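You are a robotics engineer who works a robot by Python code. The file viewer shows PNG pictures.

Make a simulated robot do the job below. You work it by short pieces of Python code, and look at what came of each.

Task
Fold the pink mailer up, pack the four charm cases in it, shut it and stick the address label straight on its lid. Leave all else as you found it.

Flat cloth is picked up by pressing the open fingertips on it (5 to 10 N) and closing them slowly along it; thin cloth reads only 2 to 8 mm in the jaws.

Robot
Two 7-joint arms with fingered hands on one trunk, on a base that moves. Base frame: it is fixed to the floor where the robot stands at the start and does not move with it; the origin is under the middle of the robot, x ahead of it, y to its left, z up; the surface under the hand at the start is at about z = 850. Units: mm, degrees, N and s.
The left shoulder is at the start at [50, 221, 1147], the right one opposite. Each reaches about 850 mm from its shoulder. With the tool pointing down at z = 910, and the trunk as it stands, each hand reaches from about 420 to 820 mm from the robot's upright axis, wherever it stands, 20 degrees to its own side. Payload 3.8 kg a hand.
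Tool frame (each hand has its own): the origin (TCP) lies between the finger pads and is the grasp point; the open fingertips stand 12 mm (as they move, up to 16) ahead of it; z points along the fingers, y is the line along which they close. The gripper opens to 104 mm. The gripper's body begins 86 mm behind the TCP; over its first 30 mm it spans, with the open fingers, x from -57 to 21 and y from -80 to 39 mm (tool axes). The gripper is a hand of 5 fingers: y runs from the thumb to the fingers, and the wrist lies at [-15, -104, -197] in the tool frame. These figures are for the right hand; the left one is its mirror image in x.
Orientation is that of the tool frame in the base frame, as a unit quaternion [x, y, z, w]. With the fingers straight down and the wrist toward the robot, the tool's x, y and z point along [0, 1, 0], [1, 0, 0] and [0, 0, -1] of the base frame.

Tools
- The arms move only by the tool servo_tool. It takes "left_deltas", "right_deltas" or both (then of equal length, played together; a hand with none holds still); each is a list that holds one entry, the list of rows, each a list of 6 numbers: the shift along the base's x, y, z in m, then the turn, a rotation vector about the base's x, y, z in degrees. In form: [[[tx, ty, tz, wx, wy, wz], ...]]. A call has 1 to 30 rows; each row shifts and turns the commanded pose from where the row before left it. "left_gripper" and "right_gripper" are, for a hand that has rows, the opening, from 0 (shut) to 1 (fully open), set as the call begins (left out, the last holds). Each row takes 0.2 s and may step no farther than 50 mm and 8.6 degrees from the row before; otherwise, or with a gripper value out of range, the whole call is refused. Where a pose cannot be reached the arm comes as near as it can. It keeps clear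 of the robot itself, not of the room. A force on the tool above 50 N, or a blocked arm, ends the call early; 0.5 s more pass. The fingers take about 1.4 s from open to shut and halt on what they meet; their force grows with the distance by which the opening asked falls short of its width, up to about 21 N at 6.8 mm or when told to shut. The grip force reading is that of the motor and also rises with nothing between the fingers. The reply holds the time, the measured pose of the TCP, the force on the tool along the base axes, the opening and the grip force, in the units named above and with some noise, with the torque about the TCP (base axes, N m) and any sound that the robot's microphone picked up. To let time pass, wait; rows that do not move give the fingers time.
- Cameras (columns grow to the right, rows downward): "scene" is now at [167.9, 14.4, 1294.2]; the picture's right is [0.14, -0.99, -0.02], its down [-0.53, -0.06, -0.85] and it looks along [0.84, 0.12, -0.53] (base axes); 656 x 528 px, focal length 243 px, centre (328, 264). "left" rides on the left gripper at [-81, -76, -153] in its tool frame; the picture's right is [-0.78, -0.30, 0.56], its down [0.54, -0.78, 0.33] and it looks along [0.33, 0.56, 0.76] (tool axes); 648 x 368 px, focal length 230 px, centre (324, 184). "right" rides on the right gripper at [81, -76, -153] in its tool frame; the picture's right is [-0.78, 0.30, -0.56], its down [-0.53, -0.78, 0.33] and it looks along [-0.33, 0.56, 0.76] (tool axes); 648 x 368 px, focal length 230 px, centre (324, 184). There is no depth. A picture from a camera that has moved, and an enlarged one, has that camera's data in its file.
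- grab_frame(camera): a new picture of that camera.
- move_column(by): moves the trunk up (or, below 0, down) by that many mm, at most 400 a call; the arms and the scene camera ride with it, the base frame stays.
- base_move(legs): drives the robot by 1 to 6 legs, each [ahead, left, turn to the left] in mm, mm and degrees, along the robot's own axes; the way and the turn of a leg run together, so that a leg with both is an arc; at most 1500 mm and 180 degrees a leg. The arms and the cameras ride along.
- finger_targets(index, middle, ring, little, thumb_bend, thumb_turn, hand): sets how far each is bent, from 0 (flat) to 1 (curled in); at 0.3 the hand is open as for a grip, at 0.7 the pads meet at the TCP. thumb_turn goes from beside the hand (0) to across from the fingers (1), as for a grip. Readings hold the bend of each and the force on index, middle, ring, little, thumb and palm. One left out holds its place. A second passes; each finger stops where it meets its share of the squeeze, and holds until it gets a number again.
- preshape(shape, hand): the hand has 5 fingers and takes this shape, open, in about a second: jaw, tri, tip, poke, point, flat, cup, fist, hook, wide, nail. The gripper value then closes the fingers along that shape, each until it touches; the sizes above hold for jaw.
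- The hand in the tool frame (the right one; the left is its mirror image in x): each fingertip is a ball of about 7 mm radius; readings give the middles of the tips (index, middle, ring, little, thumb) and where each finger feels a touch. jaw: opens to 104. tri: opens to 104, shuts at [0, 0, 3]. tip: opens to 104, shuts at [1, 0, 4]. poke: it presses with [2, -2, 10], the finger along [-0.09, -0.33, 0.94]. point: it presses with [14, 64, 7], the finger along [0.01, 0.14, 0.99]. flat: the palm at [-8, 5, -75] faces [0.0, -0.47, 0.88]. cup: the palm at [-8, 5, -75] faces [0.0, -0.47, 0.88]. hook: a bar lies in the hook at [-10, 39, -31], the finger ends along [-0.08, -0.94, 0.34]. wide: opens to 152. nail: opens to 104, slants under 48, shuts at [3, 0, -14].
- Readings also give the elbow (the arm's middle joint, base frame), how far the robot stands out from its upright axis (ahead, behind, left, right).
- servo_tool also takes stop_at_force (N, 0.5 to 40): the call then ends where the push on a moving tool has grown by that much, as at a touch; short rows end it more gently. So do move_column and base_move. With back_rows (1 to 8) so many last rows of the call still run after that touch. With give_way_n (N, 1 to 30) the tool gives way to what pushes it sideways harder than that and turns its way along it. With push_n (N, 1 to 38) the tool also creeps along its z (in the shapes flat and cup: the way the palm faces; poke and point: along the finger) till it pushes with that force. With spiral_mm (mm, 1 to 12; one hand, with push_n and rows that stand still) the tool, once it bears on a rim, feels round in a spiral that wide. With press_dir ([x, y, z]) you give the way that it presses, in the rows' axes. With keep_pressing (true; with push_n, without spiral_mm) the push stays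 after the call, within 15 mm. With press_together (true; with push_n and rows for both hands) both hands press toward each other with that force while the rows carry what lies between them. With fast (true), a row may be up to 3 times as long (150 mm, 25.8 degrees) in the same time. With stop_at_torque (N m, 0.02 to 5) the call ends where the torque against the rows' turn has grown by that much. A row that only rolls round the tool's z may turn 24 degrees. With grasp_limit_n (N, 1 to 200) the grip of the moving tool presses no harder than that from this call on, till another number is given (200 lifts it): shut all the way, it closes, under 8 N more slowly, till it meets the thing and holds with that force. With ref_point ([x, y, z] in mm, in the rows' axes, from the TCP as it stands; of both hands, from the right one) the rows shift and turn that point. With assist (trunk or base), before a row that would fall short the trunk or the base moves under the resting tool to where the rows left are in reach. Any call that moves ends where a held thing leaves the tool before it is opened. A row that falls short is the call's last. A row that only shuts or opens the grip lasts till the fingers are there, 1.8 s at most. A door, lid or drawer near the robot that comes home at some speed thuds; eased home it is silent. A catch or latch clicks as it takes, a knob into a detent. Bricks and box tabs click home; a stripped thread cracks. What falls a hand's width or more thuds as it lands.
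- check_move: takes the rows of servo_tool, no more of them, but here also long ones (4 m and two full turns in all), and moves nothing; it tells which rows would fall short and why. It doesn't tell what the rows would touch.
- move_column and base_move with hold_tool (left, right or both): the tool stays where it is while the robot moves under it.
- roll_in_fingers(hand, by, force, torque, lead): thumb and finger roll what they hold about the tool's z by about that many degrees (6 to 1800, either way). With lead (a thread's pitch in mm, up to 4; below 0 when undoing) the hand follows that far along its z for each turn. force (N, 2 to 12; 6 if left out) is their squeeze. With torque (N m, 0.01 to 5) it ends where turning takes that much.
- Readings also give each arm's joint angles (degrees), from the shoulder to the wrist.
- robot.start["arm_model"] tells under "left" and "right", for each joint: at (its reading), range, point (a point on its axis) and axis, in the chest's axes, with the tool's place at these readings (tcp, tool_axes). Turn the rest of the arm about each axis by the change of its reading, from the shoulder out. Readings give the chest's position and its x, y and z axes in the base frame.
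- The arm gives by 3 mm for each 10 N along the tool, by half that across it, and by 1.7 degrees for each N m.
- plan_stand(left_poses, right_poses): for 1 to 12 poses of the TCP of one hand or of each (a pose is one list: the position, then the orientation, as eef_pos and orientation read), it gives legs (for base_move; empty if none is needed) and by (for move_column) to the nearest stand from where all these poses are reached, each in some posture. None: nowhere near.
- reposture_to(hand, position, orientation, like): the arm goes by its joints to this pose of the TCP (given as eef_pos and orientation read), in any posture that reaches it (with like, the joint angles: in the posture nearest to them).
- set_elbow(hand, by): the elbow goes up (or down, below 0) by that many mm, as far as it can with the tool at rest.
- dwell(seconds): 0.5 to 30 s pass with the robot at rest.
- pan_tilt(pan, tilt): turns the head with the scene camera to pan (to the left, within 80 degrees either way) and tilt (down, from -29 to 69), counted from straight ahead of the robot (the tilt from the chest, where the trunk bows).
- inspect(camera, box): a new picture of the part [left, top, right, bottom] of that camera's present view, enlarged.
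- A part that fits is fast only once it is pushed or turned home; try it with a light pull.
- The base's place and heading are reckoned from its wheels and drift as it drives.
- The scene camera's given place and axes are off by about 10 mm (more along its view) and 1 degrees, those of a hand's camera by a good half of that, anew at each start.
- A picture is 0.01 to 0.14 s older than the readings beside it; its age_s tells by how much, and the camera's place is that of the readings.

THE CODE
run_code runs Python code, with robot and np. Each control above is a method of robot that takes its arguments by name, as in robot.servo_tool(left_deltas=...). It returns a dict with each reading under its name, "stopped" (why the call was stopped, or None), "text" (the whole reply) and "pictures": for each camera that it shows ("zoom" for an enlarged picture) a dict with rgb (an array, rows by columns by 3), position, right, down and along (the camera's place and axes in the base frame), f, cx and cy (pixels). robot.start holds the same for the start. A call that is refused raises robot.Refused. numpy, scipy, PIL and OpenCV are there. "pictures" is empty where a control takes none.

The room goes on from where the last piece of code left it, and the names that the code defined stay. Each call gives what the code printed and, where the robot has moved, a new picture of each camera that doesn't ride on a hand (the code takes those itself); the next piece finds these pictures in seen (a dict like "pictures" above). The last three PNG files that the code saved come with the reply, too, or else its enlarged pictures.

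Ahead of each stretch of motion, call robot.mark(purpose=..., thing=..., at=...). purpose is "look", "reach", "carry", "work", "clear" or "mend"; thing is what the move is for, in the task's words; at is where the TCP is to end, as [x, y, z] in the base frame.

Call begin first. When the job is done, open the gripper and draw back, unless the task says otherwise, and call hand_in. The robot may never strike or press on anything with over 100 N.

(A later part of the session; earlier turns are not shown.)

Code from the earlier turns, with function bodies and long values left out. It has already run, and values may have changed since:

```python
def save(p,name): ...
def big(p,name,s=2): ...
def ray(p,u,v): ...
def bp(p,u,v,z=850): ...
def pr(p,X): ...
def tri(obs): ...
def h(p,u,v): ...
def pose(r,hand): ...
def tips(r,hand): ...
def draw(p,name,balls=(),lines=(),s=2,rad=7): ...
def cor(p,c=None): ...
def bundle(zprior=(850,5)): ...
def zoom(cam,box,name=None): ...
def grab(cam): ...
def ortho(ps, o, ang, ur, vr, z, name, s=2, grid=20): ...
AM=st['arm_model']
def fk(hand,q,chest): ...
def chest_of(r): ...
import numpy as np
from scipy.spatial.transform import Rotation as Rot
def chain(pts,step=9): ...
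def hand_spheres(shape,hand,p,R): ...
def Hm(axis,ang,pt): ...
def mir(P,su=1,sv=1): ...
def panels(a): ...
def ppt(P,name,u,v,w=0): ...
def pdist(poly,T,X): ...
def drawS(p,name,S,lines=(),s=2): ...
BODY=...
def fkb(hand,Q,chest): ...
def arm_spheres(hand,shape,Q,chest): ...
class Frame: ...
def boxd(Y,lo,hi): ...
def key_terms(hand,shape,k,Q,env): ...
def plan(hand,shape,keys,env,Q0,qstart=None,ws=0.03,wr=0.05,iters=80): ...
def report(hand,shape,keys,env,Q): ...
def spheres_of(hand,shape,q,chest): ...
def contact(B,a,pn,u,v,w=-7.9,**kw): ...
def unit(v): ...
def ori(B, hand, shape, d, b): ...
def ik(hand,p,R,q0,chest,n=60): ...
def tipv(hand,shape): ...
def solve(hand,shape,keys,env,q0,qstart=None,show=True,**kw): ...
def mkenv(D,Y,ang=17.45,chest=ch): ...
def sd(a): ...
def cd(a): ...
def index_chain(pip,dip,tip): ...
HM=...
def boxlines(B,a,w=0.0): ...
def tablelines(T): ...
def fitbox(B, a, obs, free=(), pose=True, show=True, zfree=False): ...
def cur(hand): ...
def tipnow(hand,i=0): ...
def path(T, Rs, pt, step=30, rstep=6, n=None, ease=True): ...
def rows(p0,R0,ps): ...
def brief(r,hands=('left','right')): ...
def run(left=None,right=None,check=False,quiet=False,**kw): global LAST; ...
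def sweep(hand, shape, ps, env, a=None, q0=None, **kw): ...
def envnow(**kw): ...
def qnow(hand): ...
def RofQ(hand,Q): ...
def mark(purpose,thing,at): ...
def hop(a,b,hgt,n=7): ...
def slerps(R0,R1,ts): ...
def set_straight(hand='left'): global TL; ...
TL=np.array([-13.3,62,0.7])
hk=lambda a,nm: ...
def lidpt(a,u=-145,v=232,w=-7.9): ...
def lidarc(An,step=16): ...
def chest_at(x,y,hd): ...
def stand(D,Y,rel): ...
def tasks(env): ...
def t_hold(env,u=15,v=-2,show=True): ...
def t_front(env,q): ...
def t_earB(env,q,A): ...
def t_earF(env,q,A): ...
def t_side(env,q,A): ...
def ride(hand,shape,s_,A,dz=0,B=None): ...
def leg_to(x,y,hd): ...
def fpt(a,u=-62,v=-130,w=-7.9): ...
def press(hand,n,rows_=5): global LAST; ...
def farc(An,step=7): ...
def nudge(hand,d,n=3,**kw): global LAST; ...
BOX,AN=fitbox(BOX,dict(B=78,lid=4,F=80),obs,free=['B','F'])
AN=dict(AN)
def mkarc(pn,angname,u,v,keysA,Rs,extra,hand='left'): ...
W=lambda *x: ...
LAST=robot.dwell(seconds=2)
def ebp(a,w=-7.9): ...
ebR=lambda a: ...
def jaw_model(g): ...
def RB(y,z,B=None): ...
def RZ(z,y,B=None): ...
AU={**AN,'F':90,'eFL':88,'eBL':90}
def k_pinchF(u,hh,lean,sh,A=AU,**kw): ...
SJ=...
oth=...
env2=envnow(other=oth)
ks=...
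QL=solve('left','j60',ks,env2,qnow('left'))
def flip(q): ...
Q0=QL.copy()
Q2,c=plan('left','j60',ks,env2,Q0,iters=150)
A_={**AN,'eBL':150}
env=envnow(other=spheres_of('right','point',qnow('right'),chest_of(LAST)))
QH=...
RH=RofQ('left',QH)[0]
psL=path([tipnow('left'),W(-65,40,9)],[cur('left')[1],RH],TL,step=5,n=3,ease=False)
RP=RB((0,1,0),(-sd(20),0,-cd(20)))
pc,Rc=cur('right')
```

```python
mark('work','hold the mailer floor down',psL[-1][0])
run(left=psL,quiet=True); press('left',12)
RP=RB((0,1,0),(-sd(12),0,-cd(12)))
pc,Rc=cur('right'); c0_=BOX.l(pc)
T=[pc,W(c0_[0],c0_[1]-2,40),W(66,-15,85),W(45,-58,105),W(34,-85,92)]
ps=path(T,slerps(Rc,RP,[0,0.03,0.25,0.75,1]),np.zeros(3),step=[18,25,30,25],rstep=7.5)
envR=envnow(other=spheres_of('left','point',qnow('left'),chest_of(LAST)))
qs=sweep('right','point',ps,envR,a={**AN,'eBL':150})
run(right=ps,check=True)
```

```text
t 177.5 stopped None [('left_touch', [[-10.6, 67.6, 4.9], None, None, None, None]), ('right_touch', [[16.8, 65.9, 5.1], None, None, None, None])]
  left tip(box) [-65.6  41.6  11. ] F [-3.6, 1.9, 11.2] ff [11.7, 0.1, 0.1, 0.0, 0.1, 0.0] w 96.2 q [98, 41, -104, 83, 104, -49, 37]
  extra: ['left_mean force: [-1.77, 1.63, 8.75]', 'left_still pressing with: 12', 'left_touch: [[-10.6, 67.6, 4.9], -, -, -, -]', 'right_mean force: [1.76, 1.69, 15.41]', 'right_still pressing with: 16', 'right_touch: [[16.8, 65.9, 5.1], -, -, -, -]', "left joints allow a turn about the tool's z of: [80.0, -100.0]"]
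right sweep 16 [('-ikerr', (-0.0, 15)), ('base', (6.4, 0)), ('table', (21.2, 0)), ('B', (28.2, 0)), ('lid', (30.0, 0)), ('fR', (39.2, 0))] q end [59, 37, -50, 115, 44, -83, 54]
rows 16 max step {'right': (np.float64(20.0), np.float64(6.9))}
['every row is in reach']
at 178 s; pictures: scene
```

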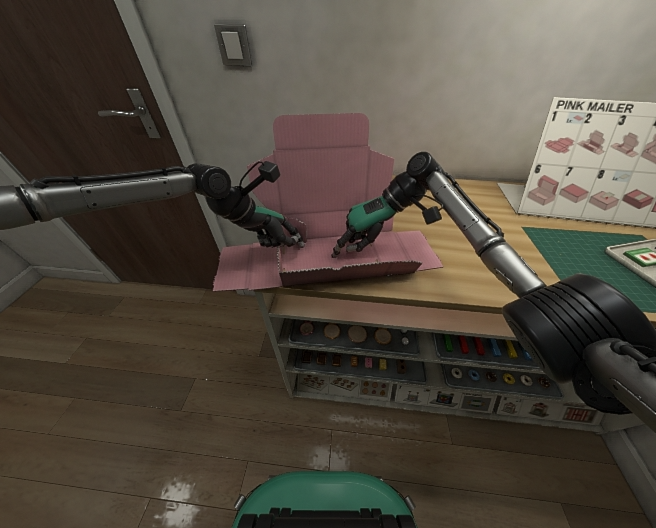

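```python
p1=zoom('scene',[250,205,330,269]); draw(p1,'a.png',[tipnow('left')],boxlines(BOX,{**AN,'eBL':154}))
p3=zoom('right',[300,70,450,155]); draw(p3,'c.png',[tipnow('left')],boxlines(BOX,{**AN,'eBL':154}))
```

```text
at 178 s; pictures: a.png, c.png
```

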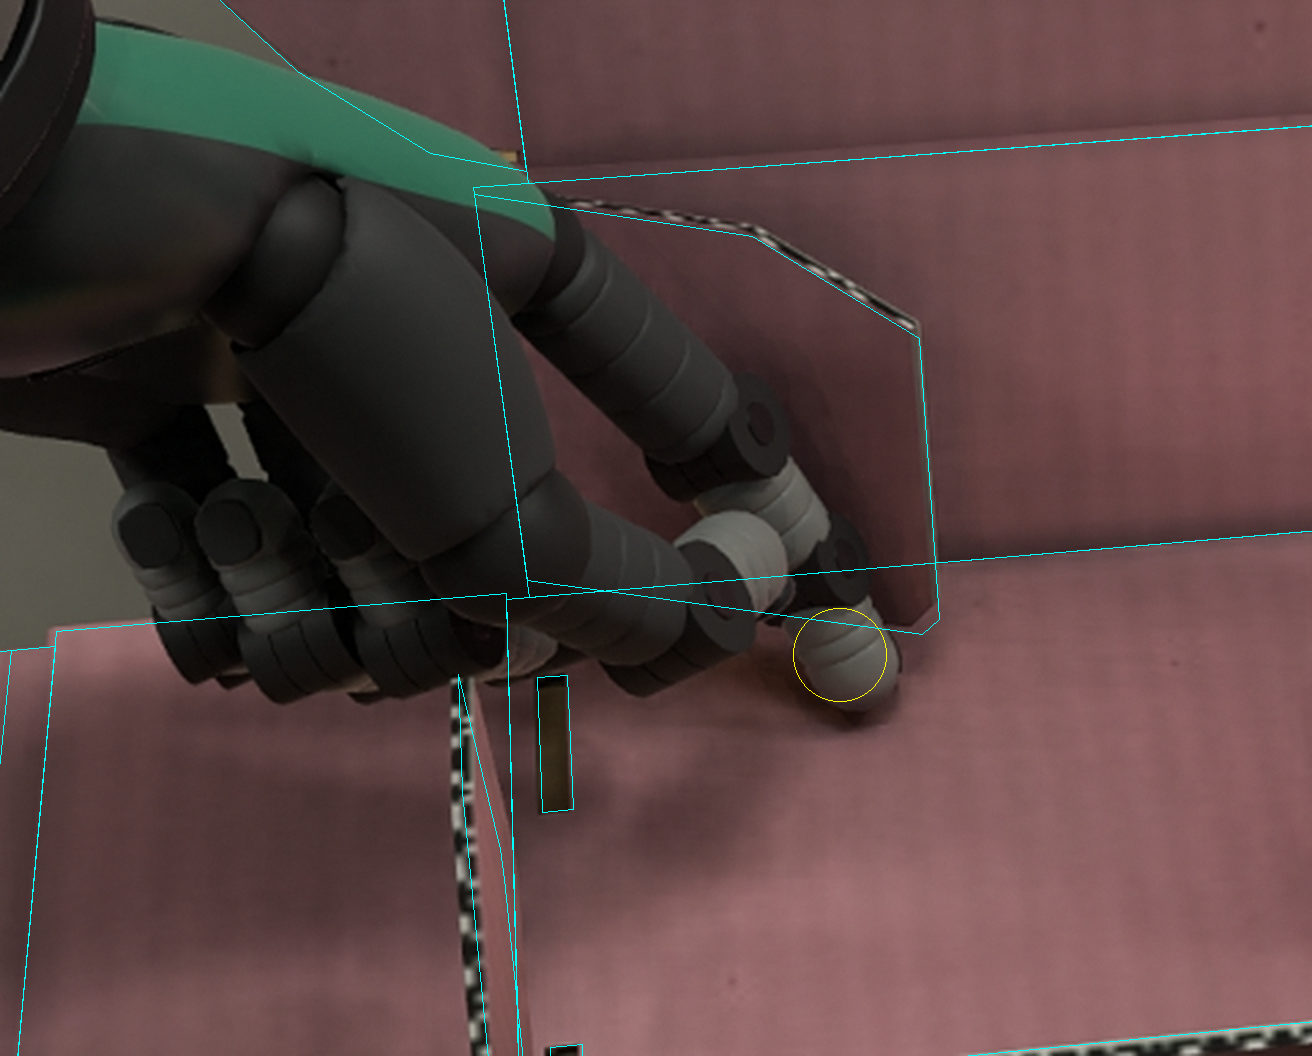

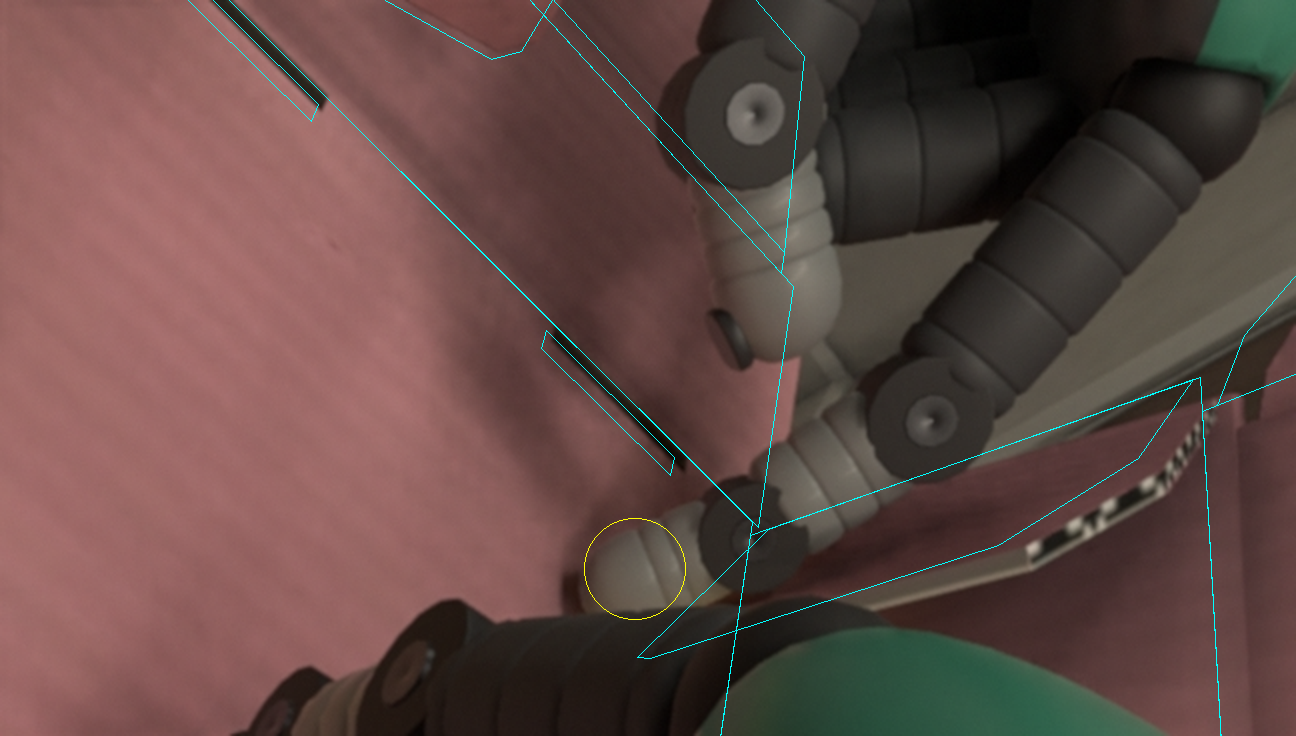

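```python
mark('reach','front wall of the mailer',W(34,-85,40))
run(right=ps,quiet=True)
LAST=robot.preshape(shape='tri',hand='right'); brief(LAST); print(LAST['right_fingertips'],LAST['right_bend'],BOX.l(cur('right')[0]))
p1=zoom('scene',[230,130,430,290]); drawS(p1,'a.png',hand_spheres('j100','right',*cur('right')),boxlines(BOX,{**AN,'eBL':154}))
p3=grab('right'); draw(p3,'c.png',tips(LAST,'right'),boxlines(BOX,{**AN,'eBL':154}))
```

```text
t 183.2 stopped None [('left_touch', [[-11.2, 70.2, 4.7], None, None, None, None])]
  left tip(box) [-64.1  43.6  10.4] F [-4.0, 0.3, 14.2] ff [13.6, 0.1, 0.1, 0.1, 0.1, 0.0] w 0.2 q [98, 42, -104, 83, 104, -48, 37]
  right tip(box) [ 27.4 -28.1  78.7] F [0.5, 1.0, 0.2] ff [0.0, 0.1, 0.0, 0.0, 0.0, 0.0] w 96.7 q [44, 22, -32, 114, 33, -94, 39]
  extra: ['left_still pressing with: 12', 'left_touch: [[-11.2, 70.2, 4.7], -, -, -, -]']
[[9.1, 56.1, 4.0], [-9.0, 56.3, 3.9], [-25.7, -8.1, -57.3], [-37.2, -8.3, -62.8], [2.3, -53.5, 3.1]] [0.31, 0.33, 0.96, 0.97, 0.33, 0.97] [ 38.  -83.9  82.6]
at 183 s; pictures: scene, a.png, c.png
```

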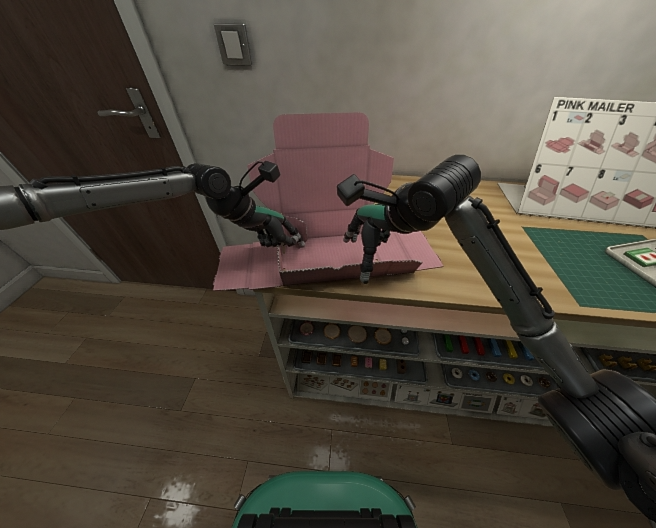

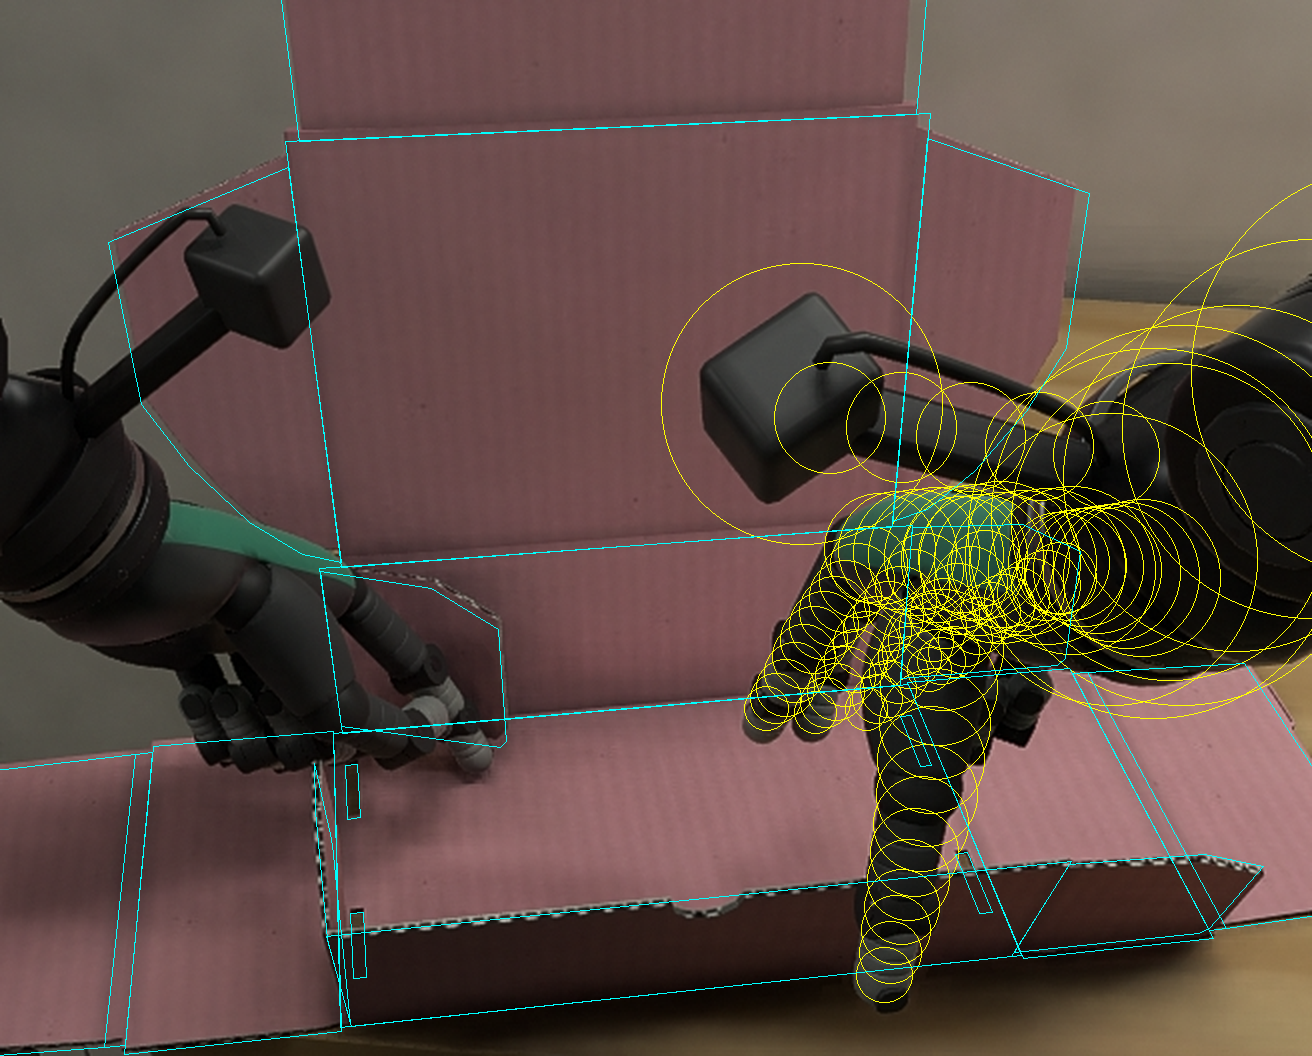

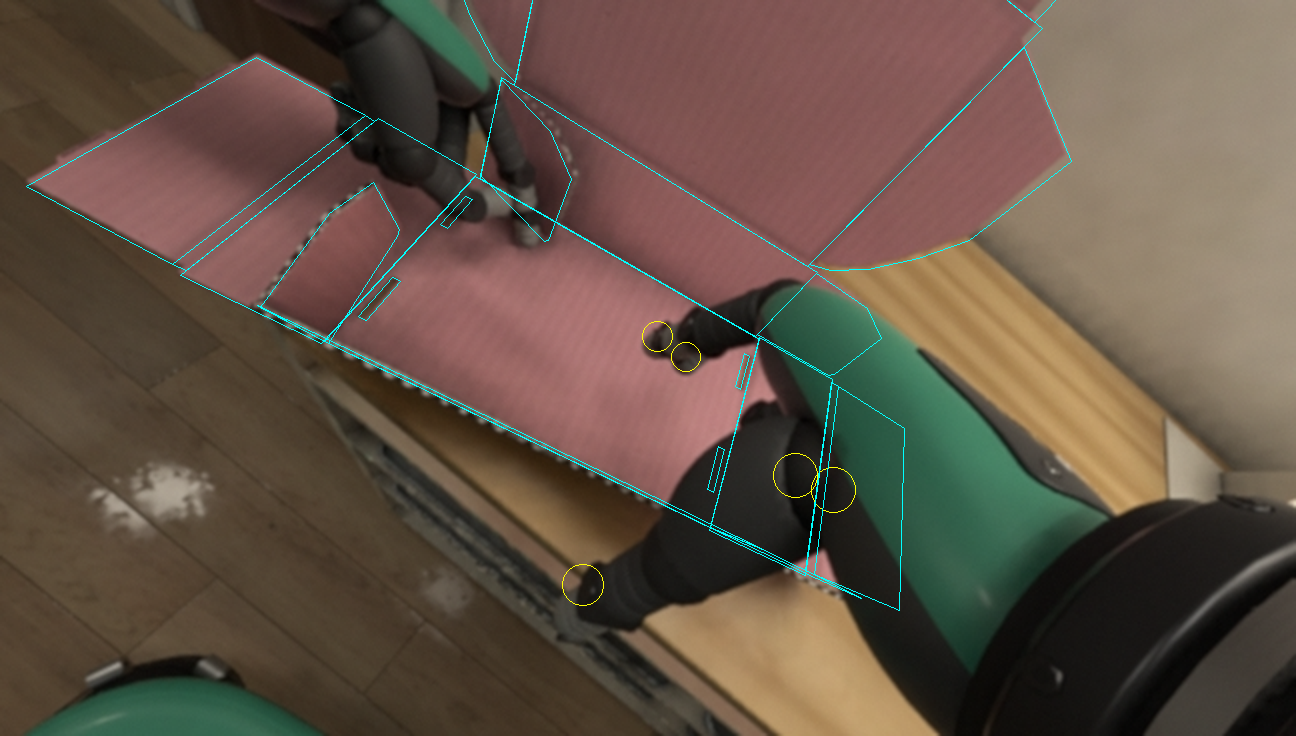

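```python
def tri_model(g):
    f=lambda s,o:tuple(np.array(s,float)*(1-g)+np.array(o,float)*g); b=4*g*(1-g); up=lambda p,k:(p[0],p[1],p[2]+k*b)
    out=list(BODY)+chain([(-29,20,-78,10),(-28,15,-36,10),(-26,-9,-42,9),(-25,-10,-62,7)])+chain([(-46,14,-82,10),(-42,8,-46,10),(-38,-11,-50,9),(-37,-10,-67,7)])
    out+=chain([(6,-32,-85,15),f((2,-32,-48),(2,-46,-50))+(13,),up(f((1,-18,-16),(1,-54,-18)),3)+(10,),up(f((1,-8,3),(1,-60,2)),4)+(7.5,)])
    for x in (-9,9): out+=chain([(x-1,22,-75,10.5),f((x,26,-32),(x,42,-36))+(10,),up(f((x,10,-13),(x,50,-12)),3)+(9,),up(f((x,7,4),(x,59,3)),4)+(7,)])
    return np.array(out)
for g in range(0,101,5): HM['t%d'%g]=tri_model(g/100)
Z3v=np.zeros(3)
RP=RB((0,1,0),(-sd(5),0,-cd(5)))
ps=path([cur('right')[0],W(32,-88,50)],[cur('right')[1],RP],Z3v,step=8)
run(right=ps,right_gripper=0.3,quiet=True)
LAST=robot.servo_tool(right_deltas=[[[0.]*6]],right_gripper=0.0); brief(LAST); print(LAST['right_fingertips'],BOX.l(tips(LAST,'right')),BOX.l(cur('right')[0]))
p3=grab('right'); draw(p3,'c.png',tips(LAST,'right'),boxlines(BOX,{**AN,'eBL':154}))
```

```text
t 187.1 stopped None [('left_touch', [[-11.1, 69.4, 5.1], None, None, None, None]), ('right_touch', [[8.9, 2.7, 5.2], [-5.3, 4.7, 6.9], None, None, [1.6, -1.6, -0.4]])]
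  left tip(box) [-63.7  43.8  10.6] F [-3.2, -0.9, 12.0] ff [12.7, 0.1, 0.0, 0.0, 0.0, 0.0] w 95.9 q [98, 42, -104, 83, 104, -48, 37]
  right tip(box) [ 23.6 -81.   46.8] F [2.1, 0.2, 0.1] ff [10.2, 11.7, 0.1, 0.0, 18.8, 0.0] w 0.3 q [43, 23, -38, 115, 24, -92, 40]
  extra: ['left_mean force: [-2.86, 0.65, 12.21]', 'left_still pressing with: 12', 'left_touch: [[-11.1, 69.4, 5.1], -, -, -, -]', 'right_mean force: [0.9, 0.11, 0.01]', 'right_touch: [[8.9, 2.7, 5.2], [-5.3, 4.7, 6.9], -, -, [1.6, -1.6, -0.4]]', "right joints allow a turn about the tool's z of: [40.0, -210.0]"]
[[8.4, 7.3, 3.7], [-7.9, 6.4, 3.7], [-24.7, -7.4, -60.5], [-36.7, -7.5, -65.8], [0.7, -5.5, 1.5]] [[ 23.6 -81.   46.8]
 [ 39.9 -81.9  45.4]
 [ 62.4 -95.9 107.8]
 [ 74.8 -96.  112. ]
 [ 31.5 -93.8  48.3]] [ 32.3 -88.3  49.7]
at 187 s; pictures: scene, c.png
```

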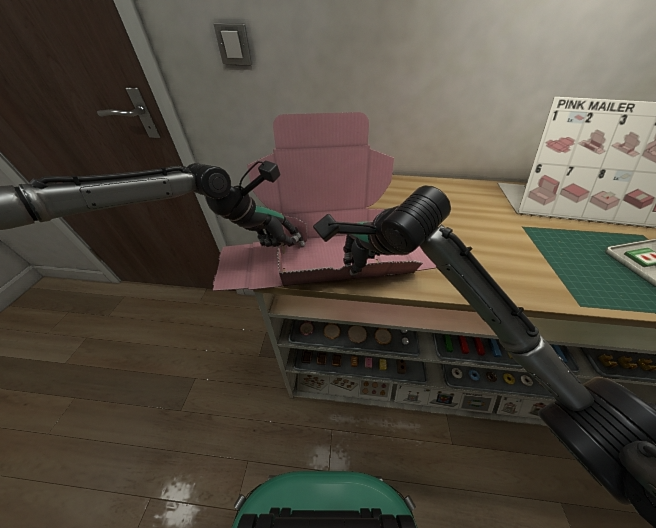

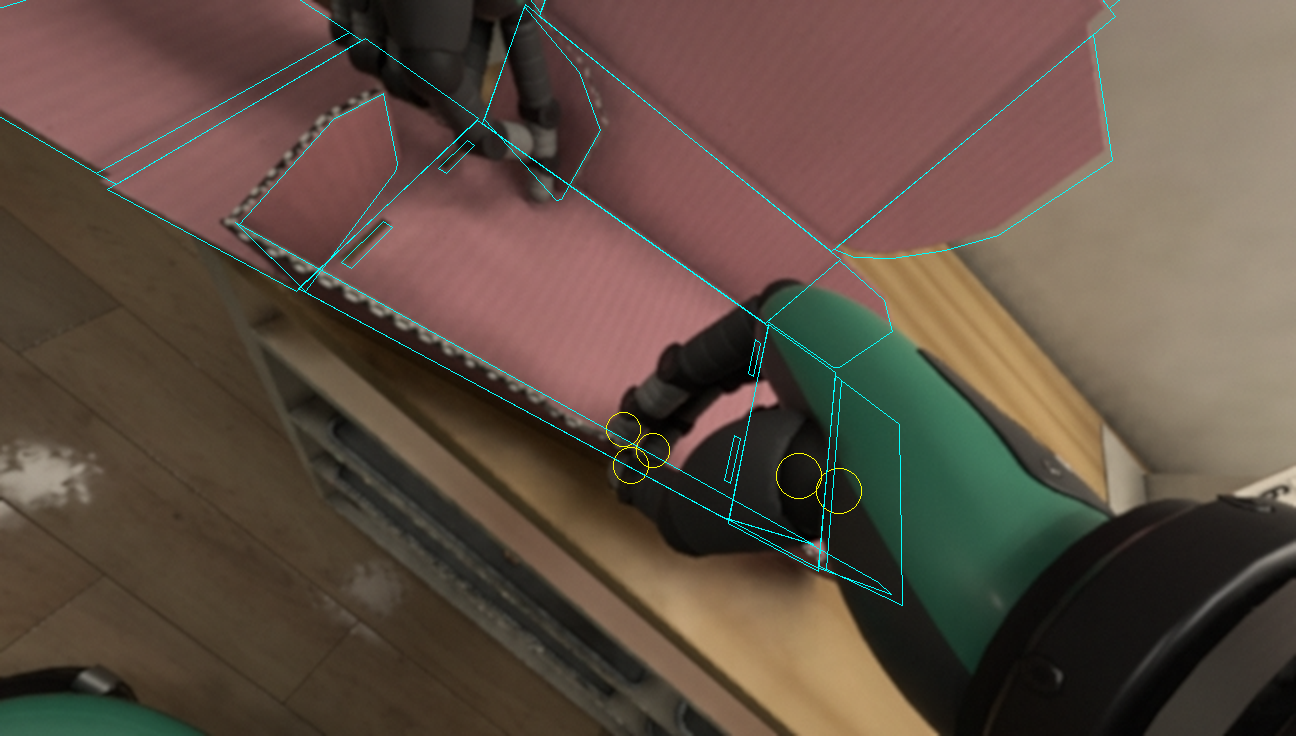

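```python
mark('work','front wall of the mailer',W(32,-75,52))
nudge('right',(0,13,1.5),4)
AU={**AN,'F':90,'eBL':154}
p3=zoom('right',[80,20,280,133]); draw(p3,'c.png',[],boxlines(BOX,AU))
p2=zoom('left',[330,150,648,330]); draw(p2,'b.png',[],boxlines(BOX,AU))
p1=zoom('scene',[250,225,340,297]); draw(p1,'a.png',[],boxlines(BOX,AU))
```

```text
t 188.5 stopped None [('left_touch', [[-9.7, 70.0, 5.3], None, None, None, None]), ('right_touch', [[8.3, 2.4, 3.3], [-6.5, 2.0, 3.3], None, None, [1.2, -2.4, 1.9]])]
  right tip(box) [ 23.2 -71.3  47.1] F [0.0, -1.8, 1.1] ff [9.0, 10.6, 0.0, 0.0, 19.6, 0.1] w 0.0 q [45, 23, -39, 112, 25, -91, 40]
  extra: ['left_still pressing with: 12', 'left_touch: [[-9.7, 70.0, 5.3], -, -, -, -]', 'right_touch: [[8.3, 2.4, 3.3], [-6.5, 2.0, 3.3], -, -, [1.2, -2.4, 1.9]]', "right joints allow a turn about the tool's z of: [40.0, -200.0]"]
at 188 s; pictures: scene, c.png, b.png, a.png
```

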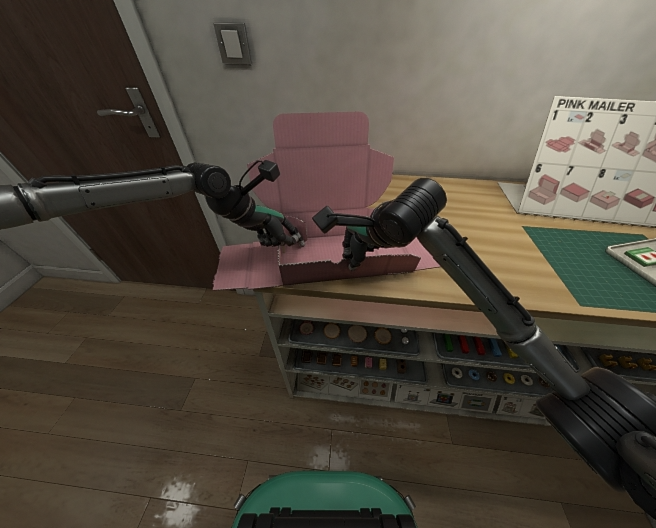

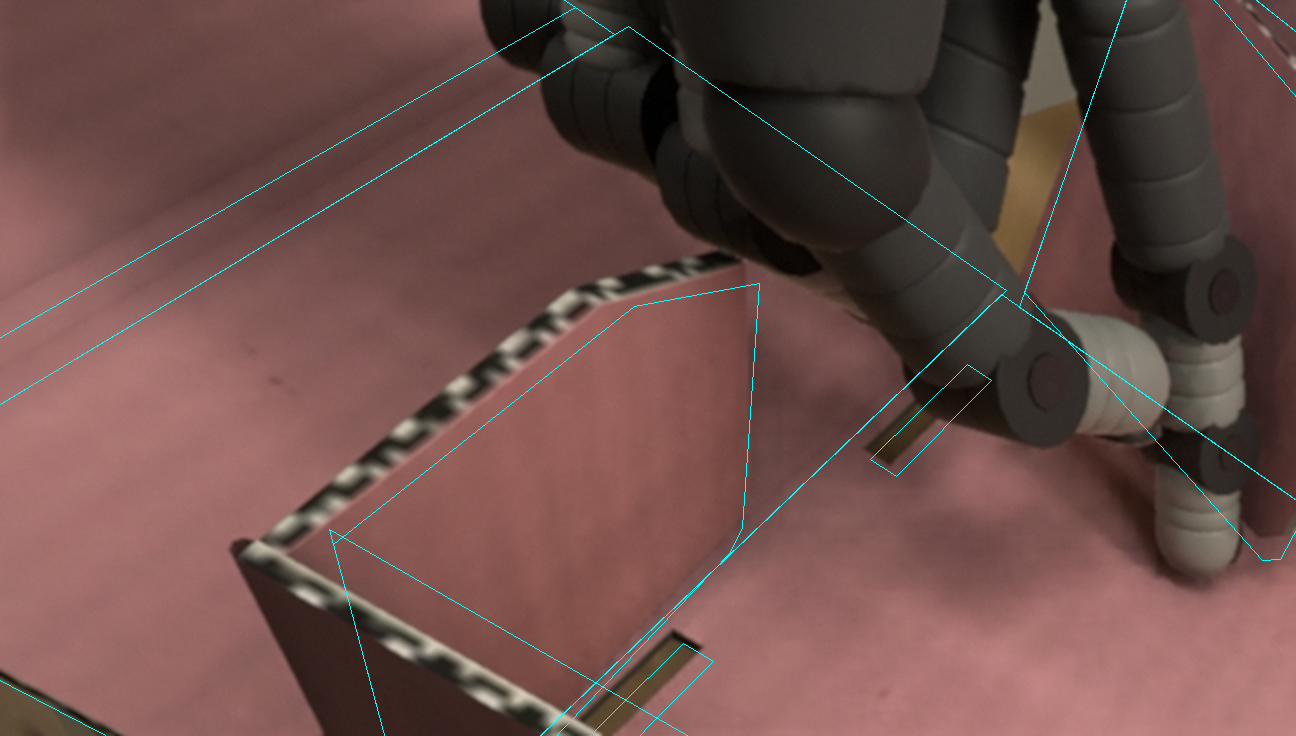

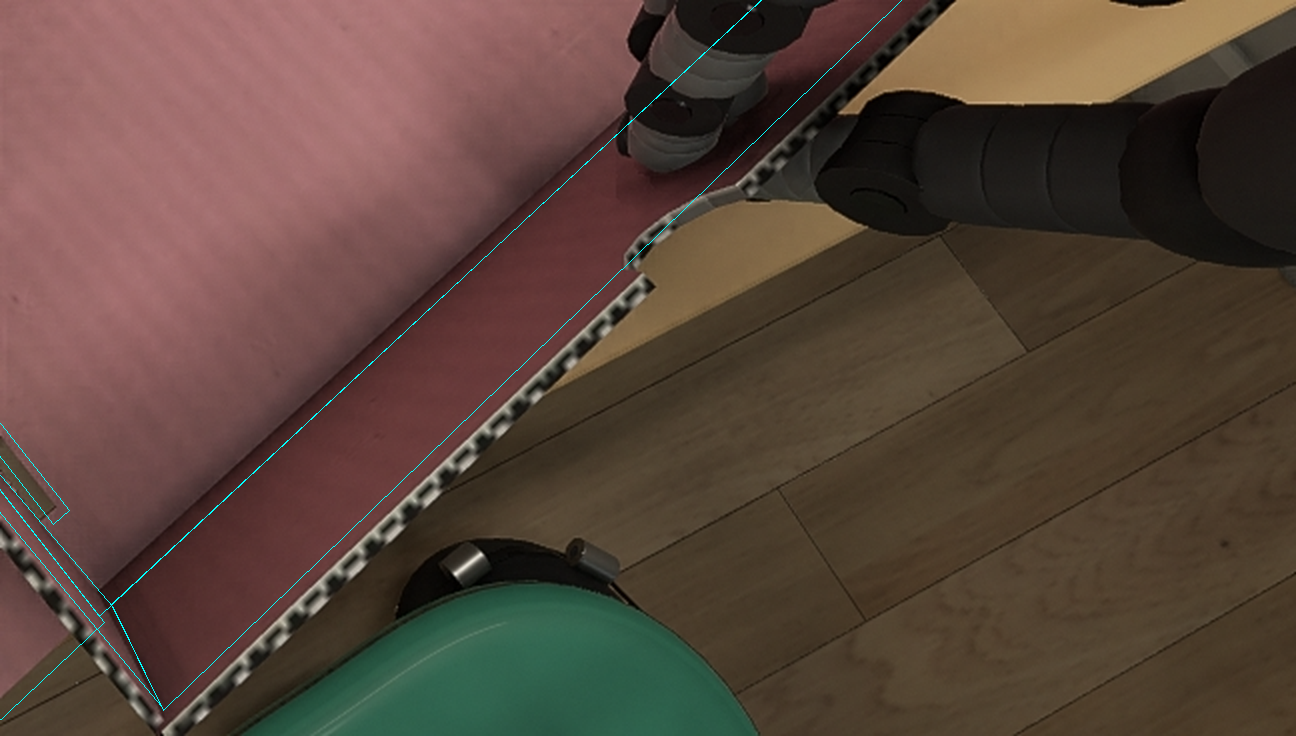

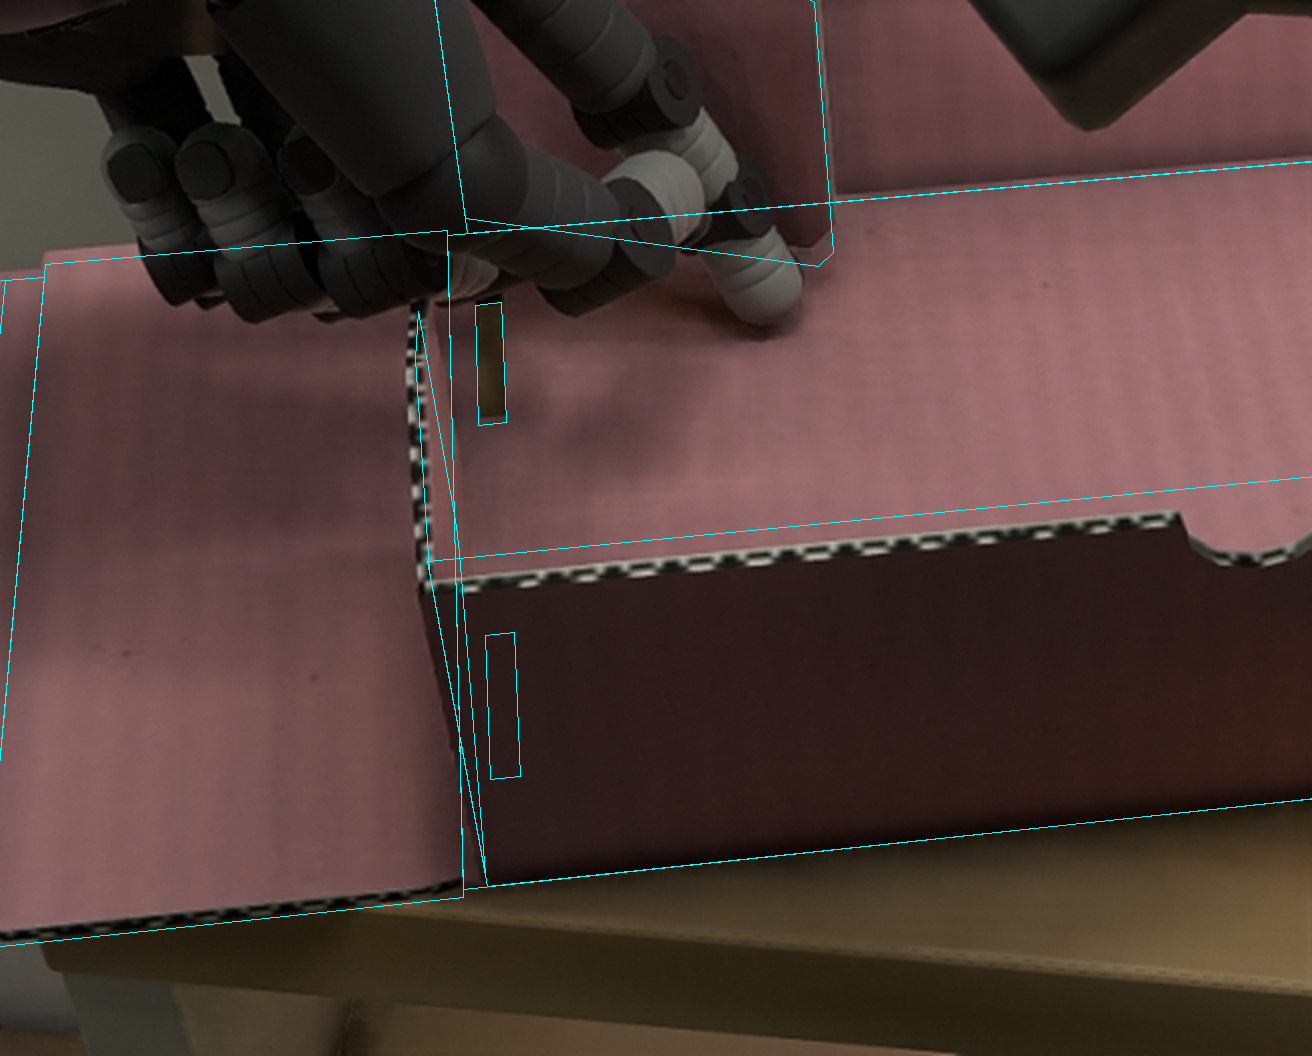

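```python
press('right',10)
AU={**AN,'F':86,'eFL':88,'eBL':90}
oth=spheres_of('right','t0',qnow('right'),chest_of(LAST)); env2=envnow(other=oth)
RS=RofQ('left',Q2)
TJ=HM['j60'][-1,:3]*[-1,1,1]; print(TJ)
pre_tcp=W(-285,-52,-22)-RS[0]@TJ
pc,Rc=cur('left')
T=[tipnow('left'),W(-68,33,24),W(-82,24,45),W(-112,14,85),W(-190,-5,105),W(-280,-35,70),pre_tcp+RS[0]@TL]
Rs=slerps(Rc,RS[0],[0,0.0,0.02,0.1,0.4,0.8,1])
ps=path(T,Rs,TL,step=[9,12,20,32,34,30],rstep=7)
aE=lambda i:{**AU,'eBL':[150,145,135,125,110,100][i] if i<6 else 92}
qs=sweep('left','point',ps,env2,a=aE)
print([np.round(BOX.l(p+R@TL)).astype(int).tolist() for p,R in ps])
run(left=ps,check=True)
```

```text
t 189.9 stopped None [('left_touch', [[-11.1, 70.6, 3.5], None, None, None, None]), ('right_touch', [[8.2, 0.6, 3.9], [-15.3, 1.6, 4.4], None, None, [0.1, -2.3, 1.6]])]
  right tip(box) [ 23.1 -71.3  47.5] F [-1.6, 1.4, 9.7] ff [10.1, 11.6, 0.1, 0.1, 20.7, 0.0] w 1.8 q [45, 23, -39, 112, 25, -91, 40]
  extra: ['left_mean force: [-2.42, 0.44, 11.46]', 'left_still pressing with: 12', 'left_touch: [[-11.1, 70.6, 3.5], -, -, -, -]', 'right_mean force: [-0.44, 0.79, 8.07]', 'right_still pressing with: 10', 'right_touch: [[8.2, 0.6, 3.9], [-15.3, 1.6, 4.4], -, -, [0.1, -2.3, 1.6]]', "right joints allow a turn about the tool's z of: [40.0, -200.0]"]
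[-6.  38.2  7.2]
left sweep 24 [('eBL', (-8.0, 4)), ('-ikerr', (-0.0, 23)), ('eFL', (0.1, 1)), ('base', (4.2, 0)), ('iL', (17.4, 23)), ('table', (18.8, 0))] q end [11, 24, -12, 53, 6, 85, 27]
[[-63, 42, 12], [-65, 38, 17], [-68, 33, 24], [-73, 29, 33], [-80, 25, 42], [-89, 21, 56], [-100, 17, 74], [-113, 14, 86], [-127, 10, 92], [-143, 6, 97], [-159, 3, 101], [-174, -1, 104], [-189, -5, 105], [-205, -9, 104], [-221, -12, 102], [-237, -15, 97], [-253, -19, 92], [-266, -23, 85], [-275, -29, 77], [-280, -36, 69], [-283, -44, 54], [-285, -52, 33], [-285, -59, 12], [-284, -64, 1]]
rows 24 max step {'left': (np.float64(21.6), np.float64(6.7))}
['every row is in reach']
at 190 s; pictures: scene
```

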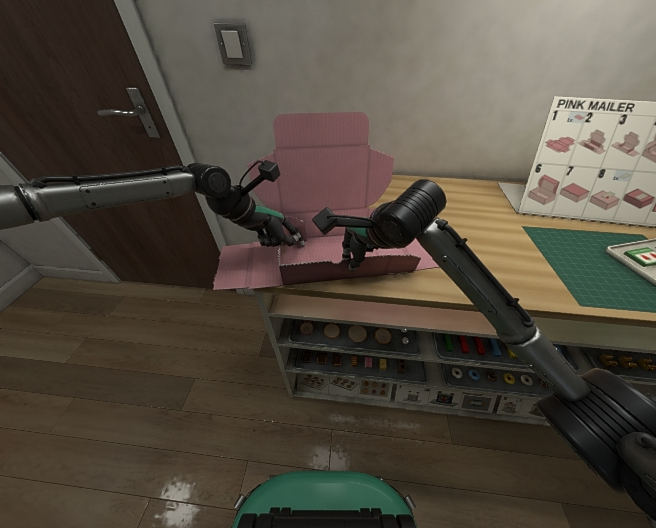

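```python
T=[tipnow('left'),W(-66,42,32),W(-72,35,58),W(-92,22,84),W(-130,8,98),W(-200,-8,102),W(-282,-36,68),pre_tcp+RS[0]@TL+[0,0,3]]
Rs=slerps(Rc,RS[0],[0,0.0,0.01,0.06,0.18,0.45,0.8,1])
ps=path(T,Rs,TL,step=[12,16,22,30,34,34,30],rstep=7)
aE=lambda i:{**AU,'eBL':[156,156,156,150,145,135,120][i] if i<7 else 92}
qs=sweep('left','point',ps,env2,a=aE)
mark('reach','left side wall of the mailer',ps[-1][0])
run(left=ps)
LAST=robot.preshape(shape='jaw',hand='left'); brief(LAST)
p3=zoom('right',[60,10,300,146]); draw(p3,'c.png',[],boxlines(BOX,AU))
p2=grab('left'); drawS(p2,'b.png',[],boxlines(BOX,AU))
p1=zoom('scene',[230,200,370,312]); draw(p1,'a.png',[],boxlines(BOX,AU))
```

```text
left sweep 23 [('-ikerr', (-0.0, 22)), ('eBL', (1.2, 0)), ('eFL', (3.3, 0)), ('base', (6.2, 0)), ('iL', (17.7, 22)), ('table', (20.9, 0))] q end [10, 23, -11, 54, 5, 84, 27]
t 196.3 stopped None [('right_touch', [[9.9, -1.0, 4.1], [-7.7, -0.4, 2.7], None, None, [0.7, -3.6, 2.1]])]
  left tip(box) [-284.5  -64.9   -1.6] F [-0.1, 0.3, -0.8] ff [0.1, 0.1, 0.0, 0.0, 0.0, 0.1] w 0.0 q [8, 23, -11, 56, 5, 82, 27]
  right tip(box) [ 23.3 -72.4  46.2] F [-0.9, -2.1, 10.2] ff [13.4, 8.0, 0.1, 0.1, 21.5, 0.0] w 0.0 q [45, 23, -39, 112, 25, -91, 40]
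  extra: ['right_still pressing with: 10', 'right_touch: [[9.9, -1.0, 4.1], [-7.7, -0.4, 2.7], -, -, [0.7, -3.6, 2.1]]', "left joints allow a turn about the tool's z of: [170.0, -110.0]"]
t 197.2 stopped None [('right_touch', [[10.7, -1.0, 4.0], [-7.9, 0.2, 3.1], None, None, [1.6, -2.7, 1.8]])]
  left tip(box) [-288.2  -57.1   -8.2] F [-0.8, -1.2, -0.6] ff [0.1, 0.0, 0.0, 0.0, 0.1, 0.0] w 97.3 q [8, 24, -11, 56, 5, 82, 27]
  right tip(box) [ 23.3 -72.5  46.3] F [-0.9, -2.0, 10.5] ff [13.3, 8.0, 0.0, 0.1, 21.6, 0.0] w 0.0 q [45, 23, -39, 112, 25, -91, 40]
  extra: ['right_still pressing with: 10', 'right_touch: [[10.7, -1.0, 4.0], [-7.9, 0.2, 3.1], -, -, [1.6, -2.7, 1.8]]']
at 197 s; pictures: scene, c.png, b.png, a.png
```

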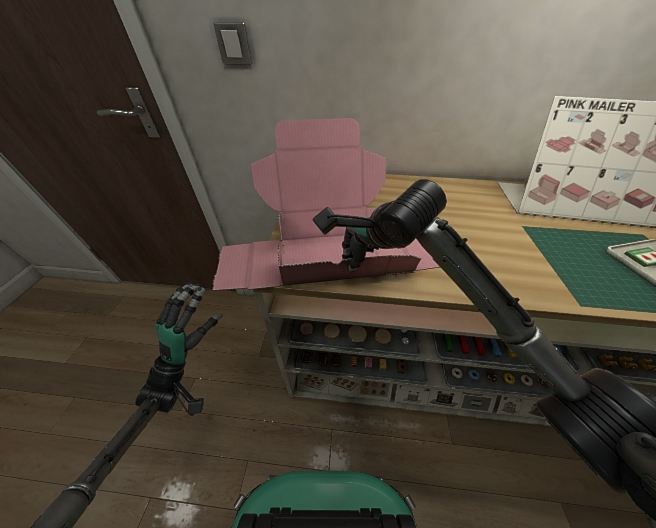

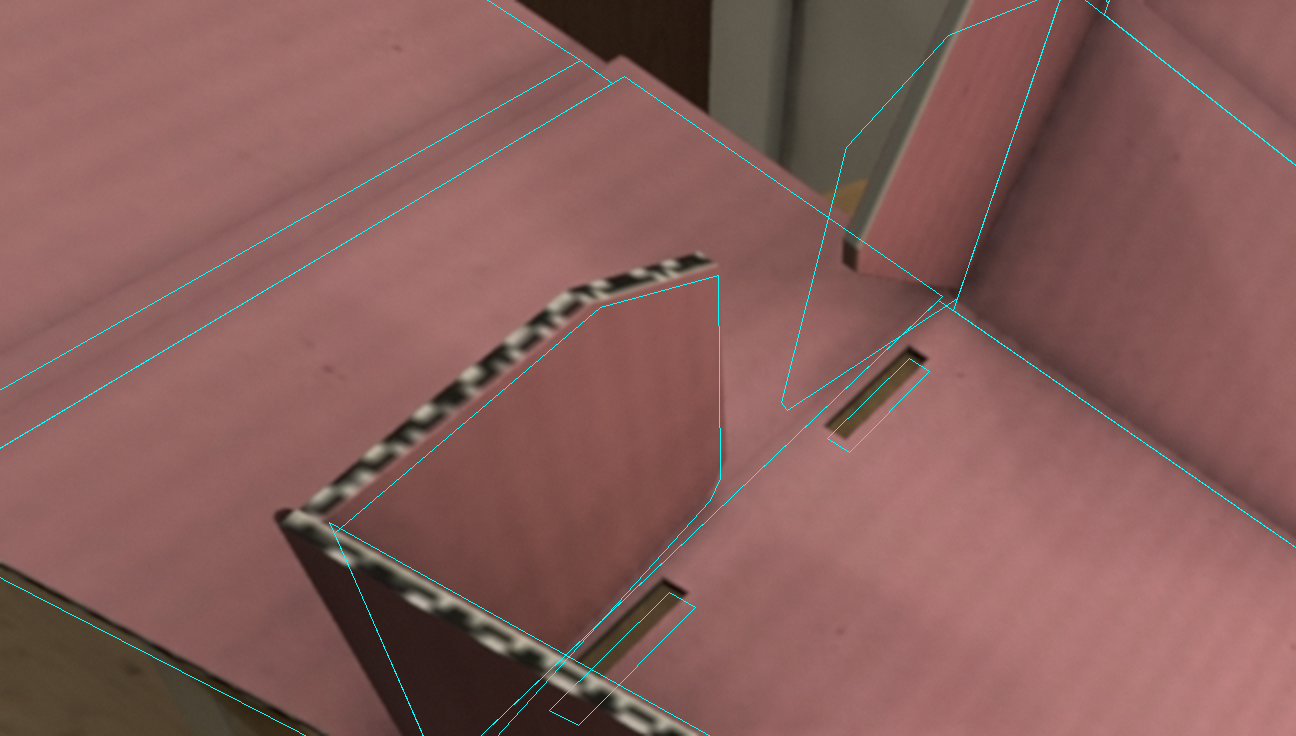

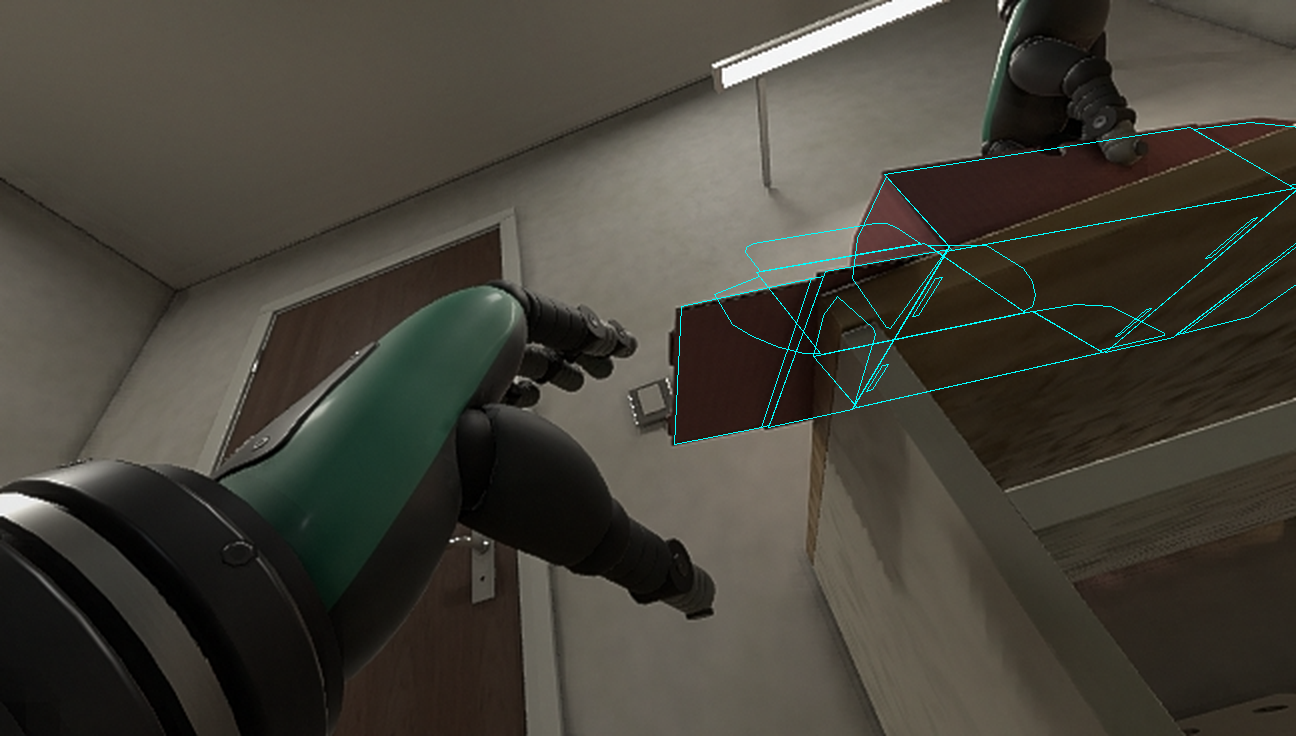

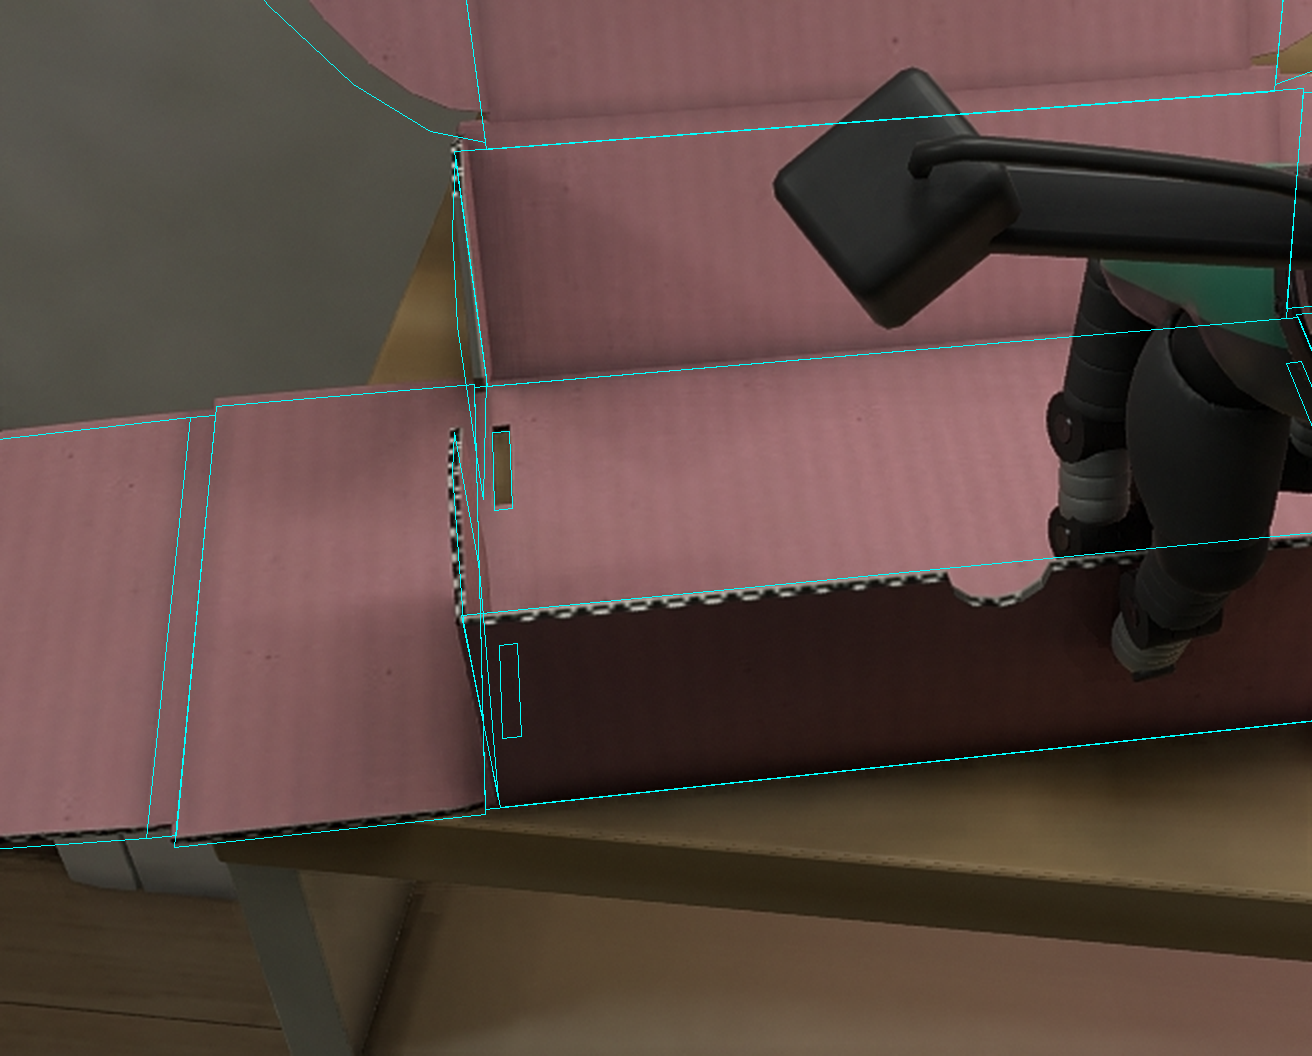

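```python
p4=zoom('scene',[220,100,420,260]); draw(p4,'a.png',[],boxlines(BOX,{**AU,'B':62}))
p5=grab('right'); draw(p5,'c.png',[],boxlines(BOX,{**AU,'B':62}))
```

```text
at 197 s; pictures: a.png, c.png
```

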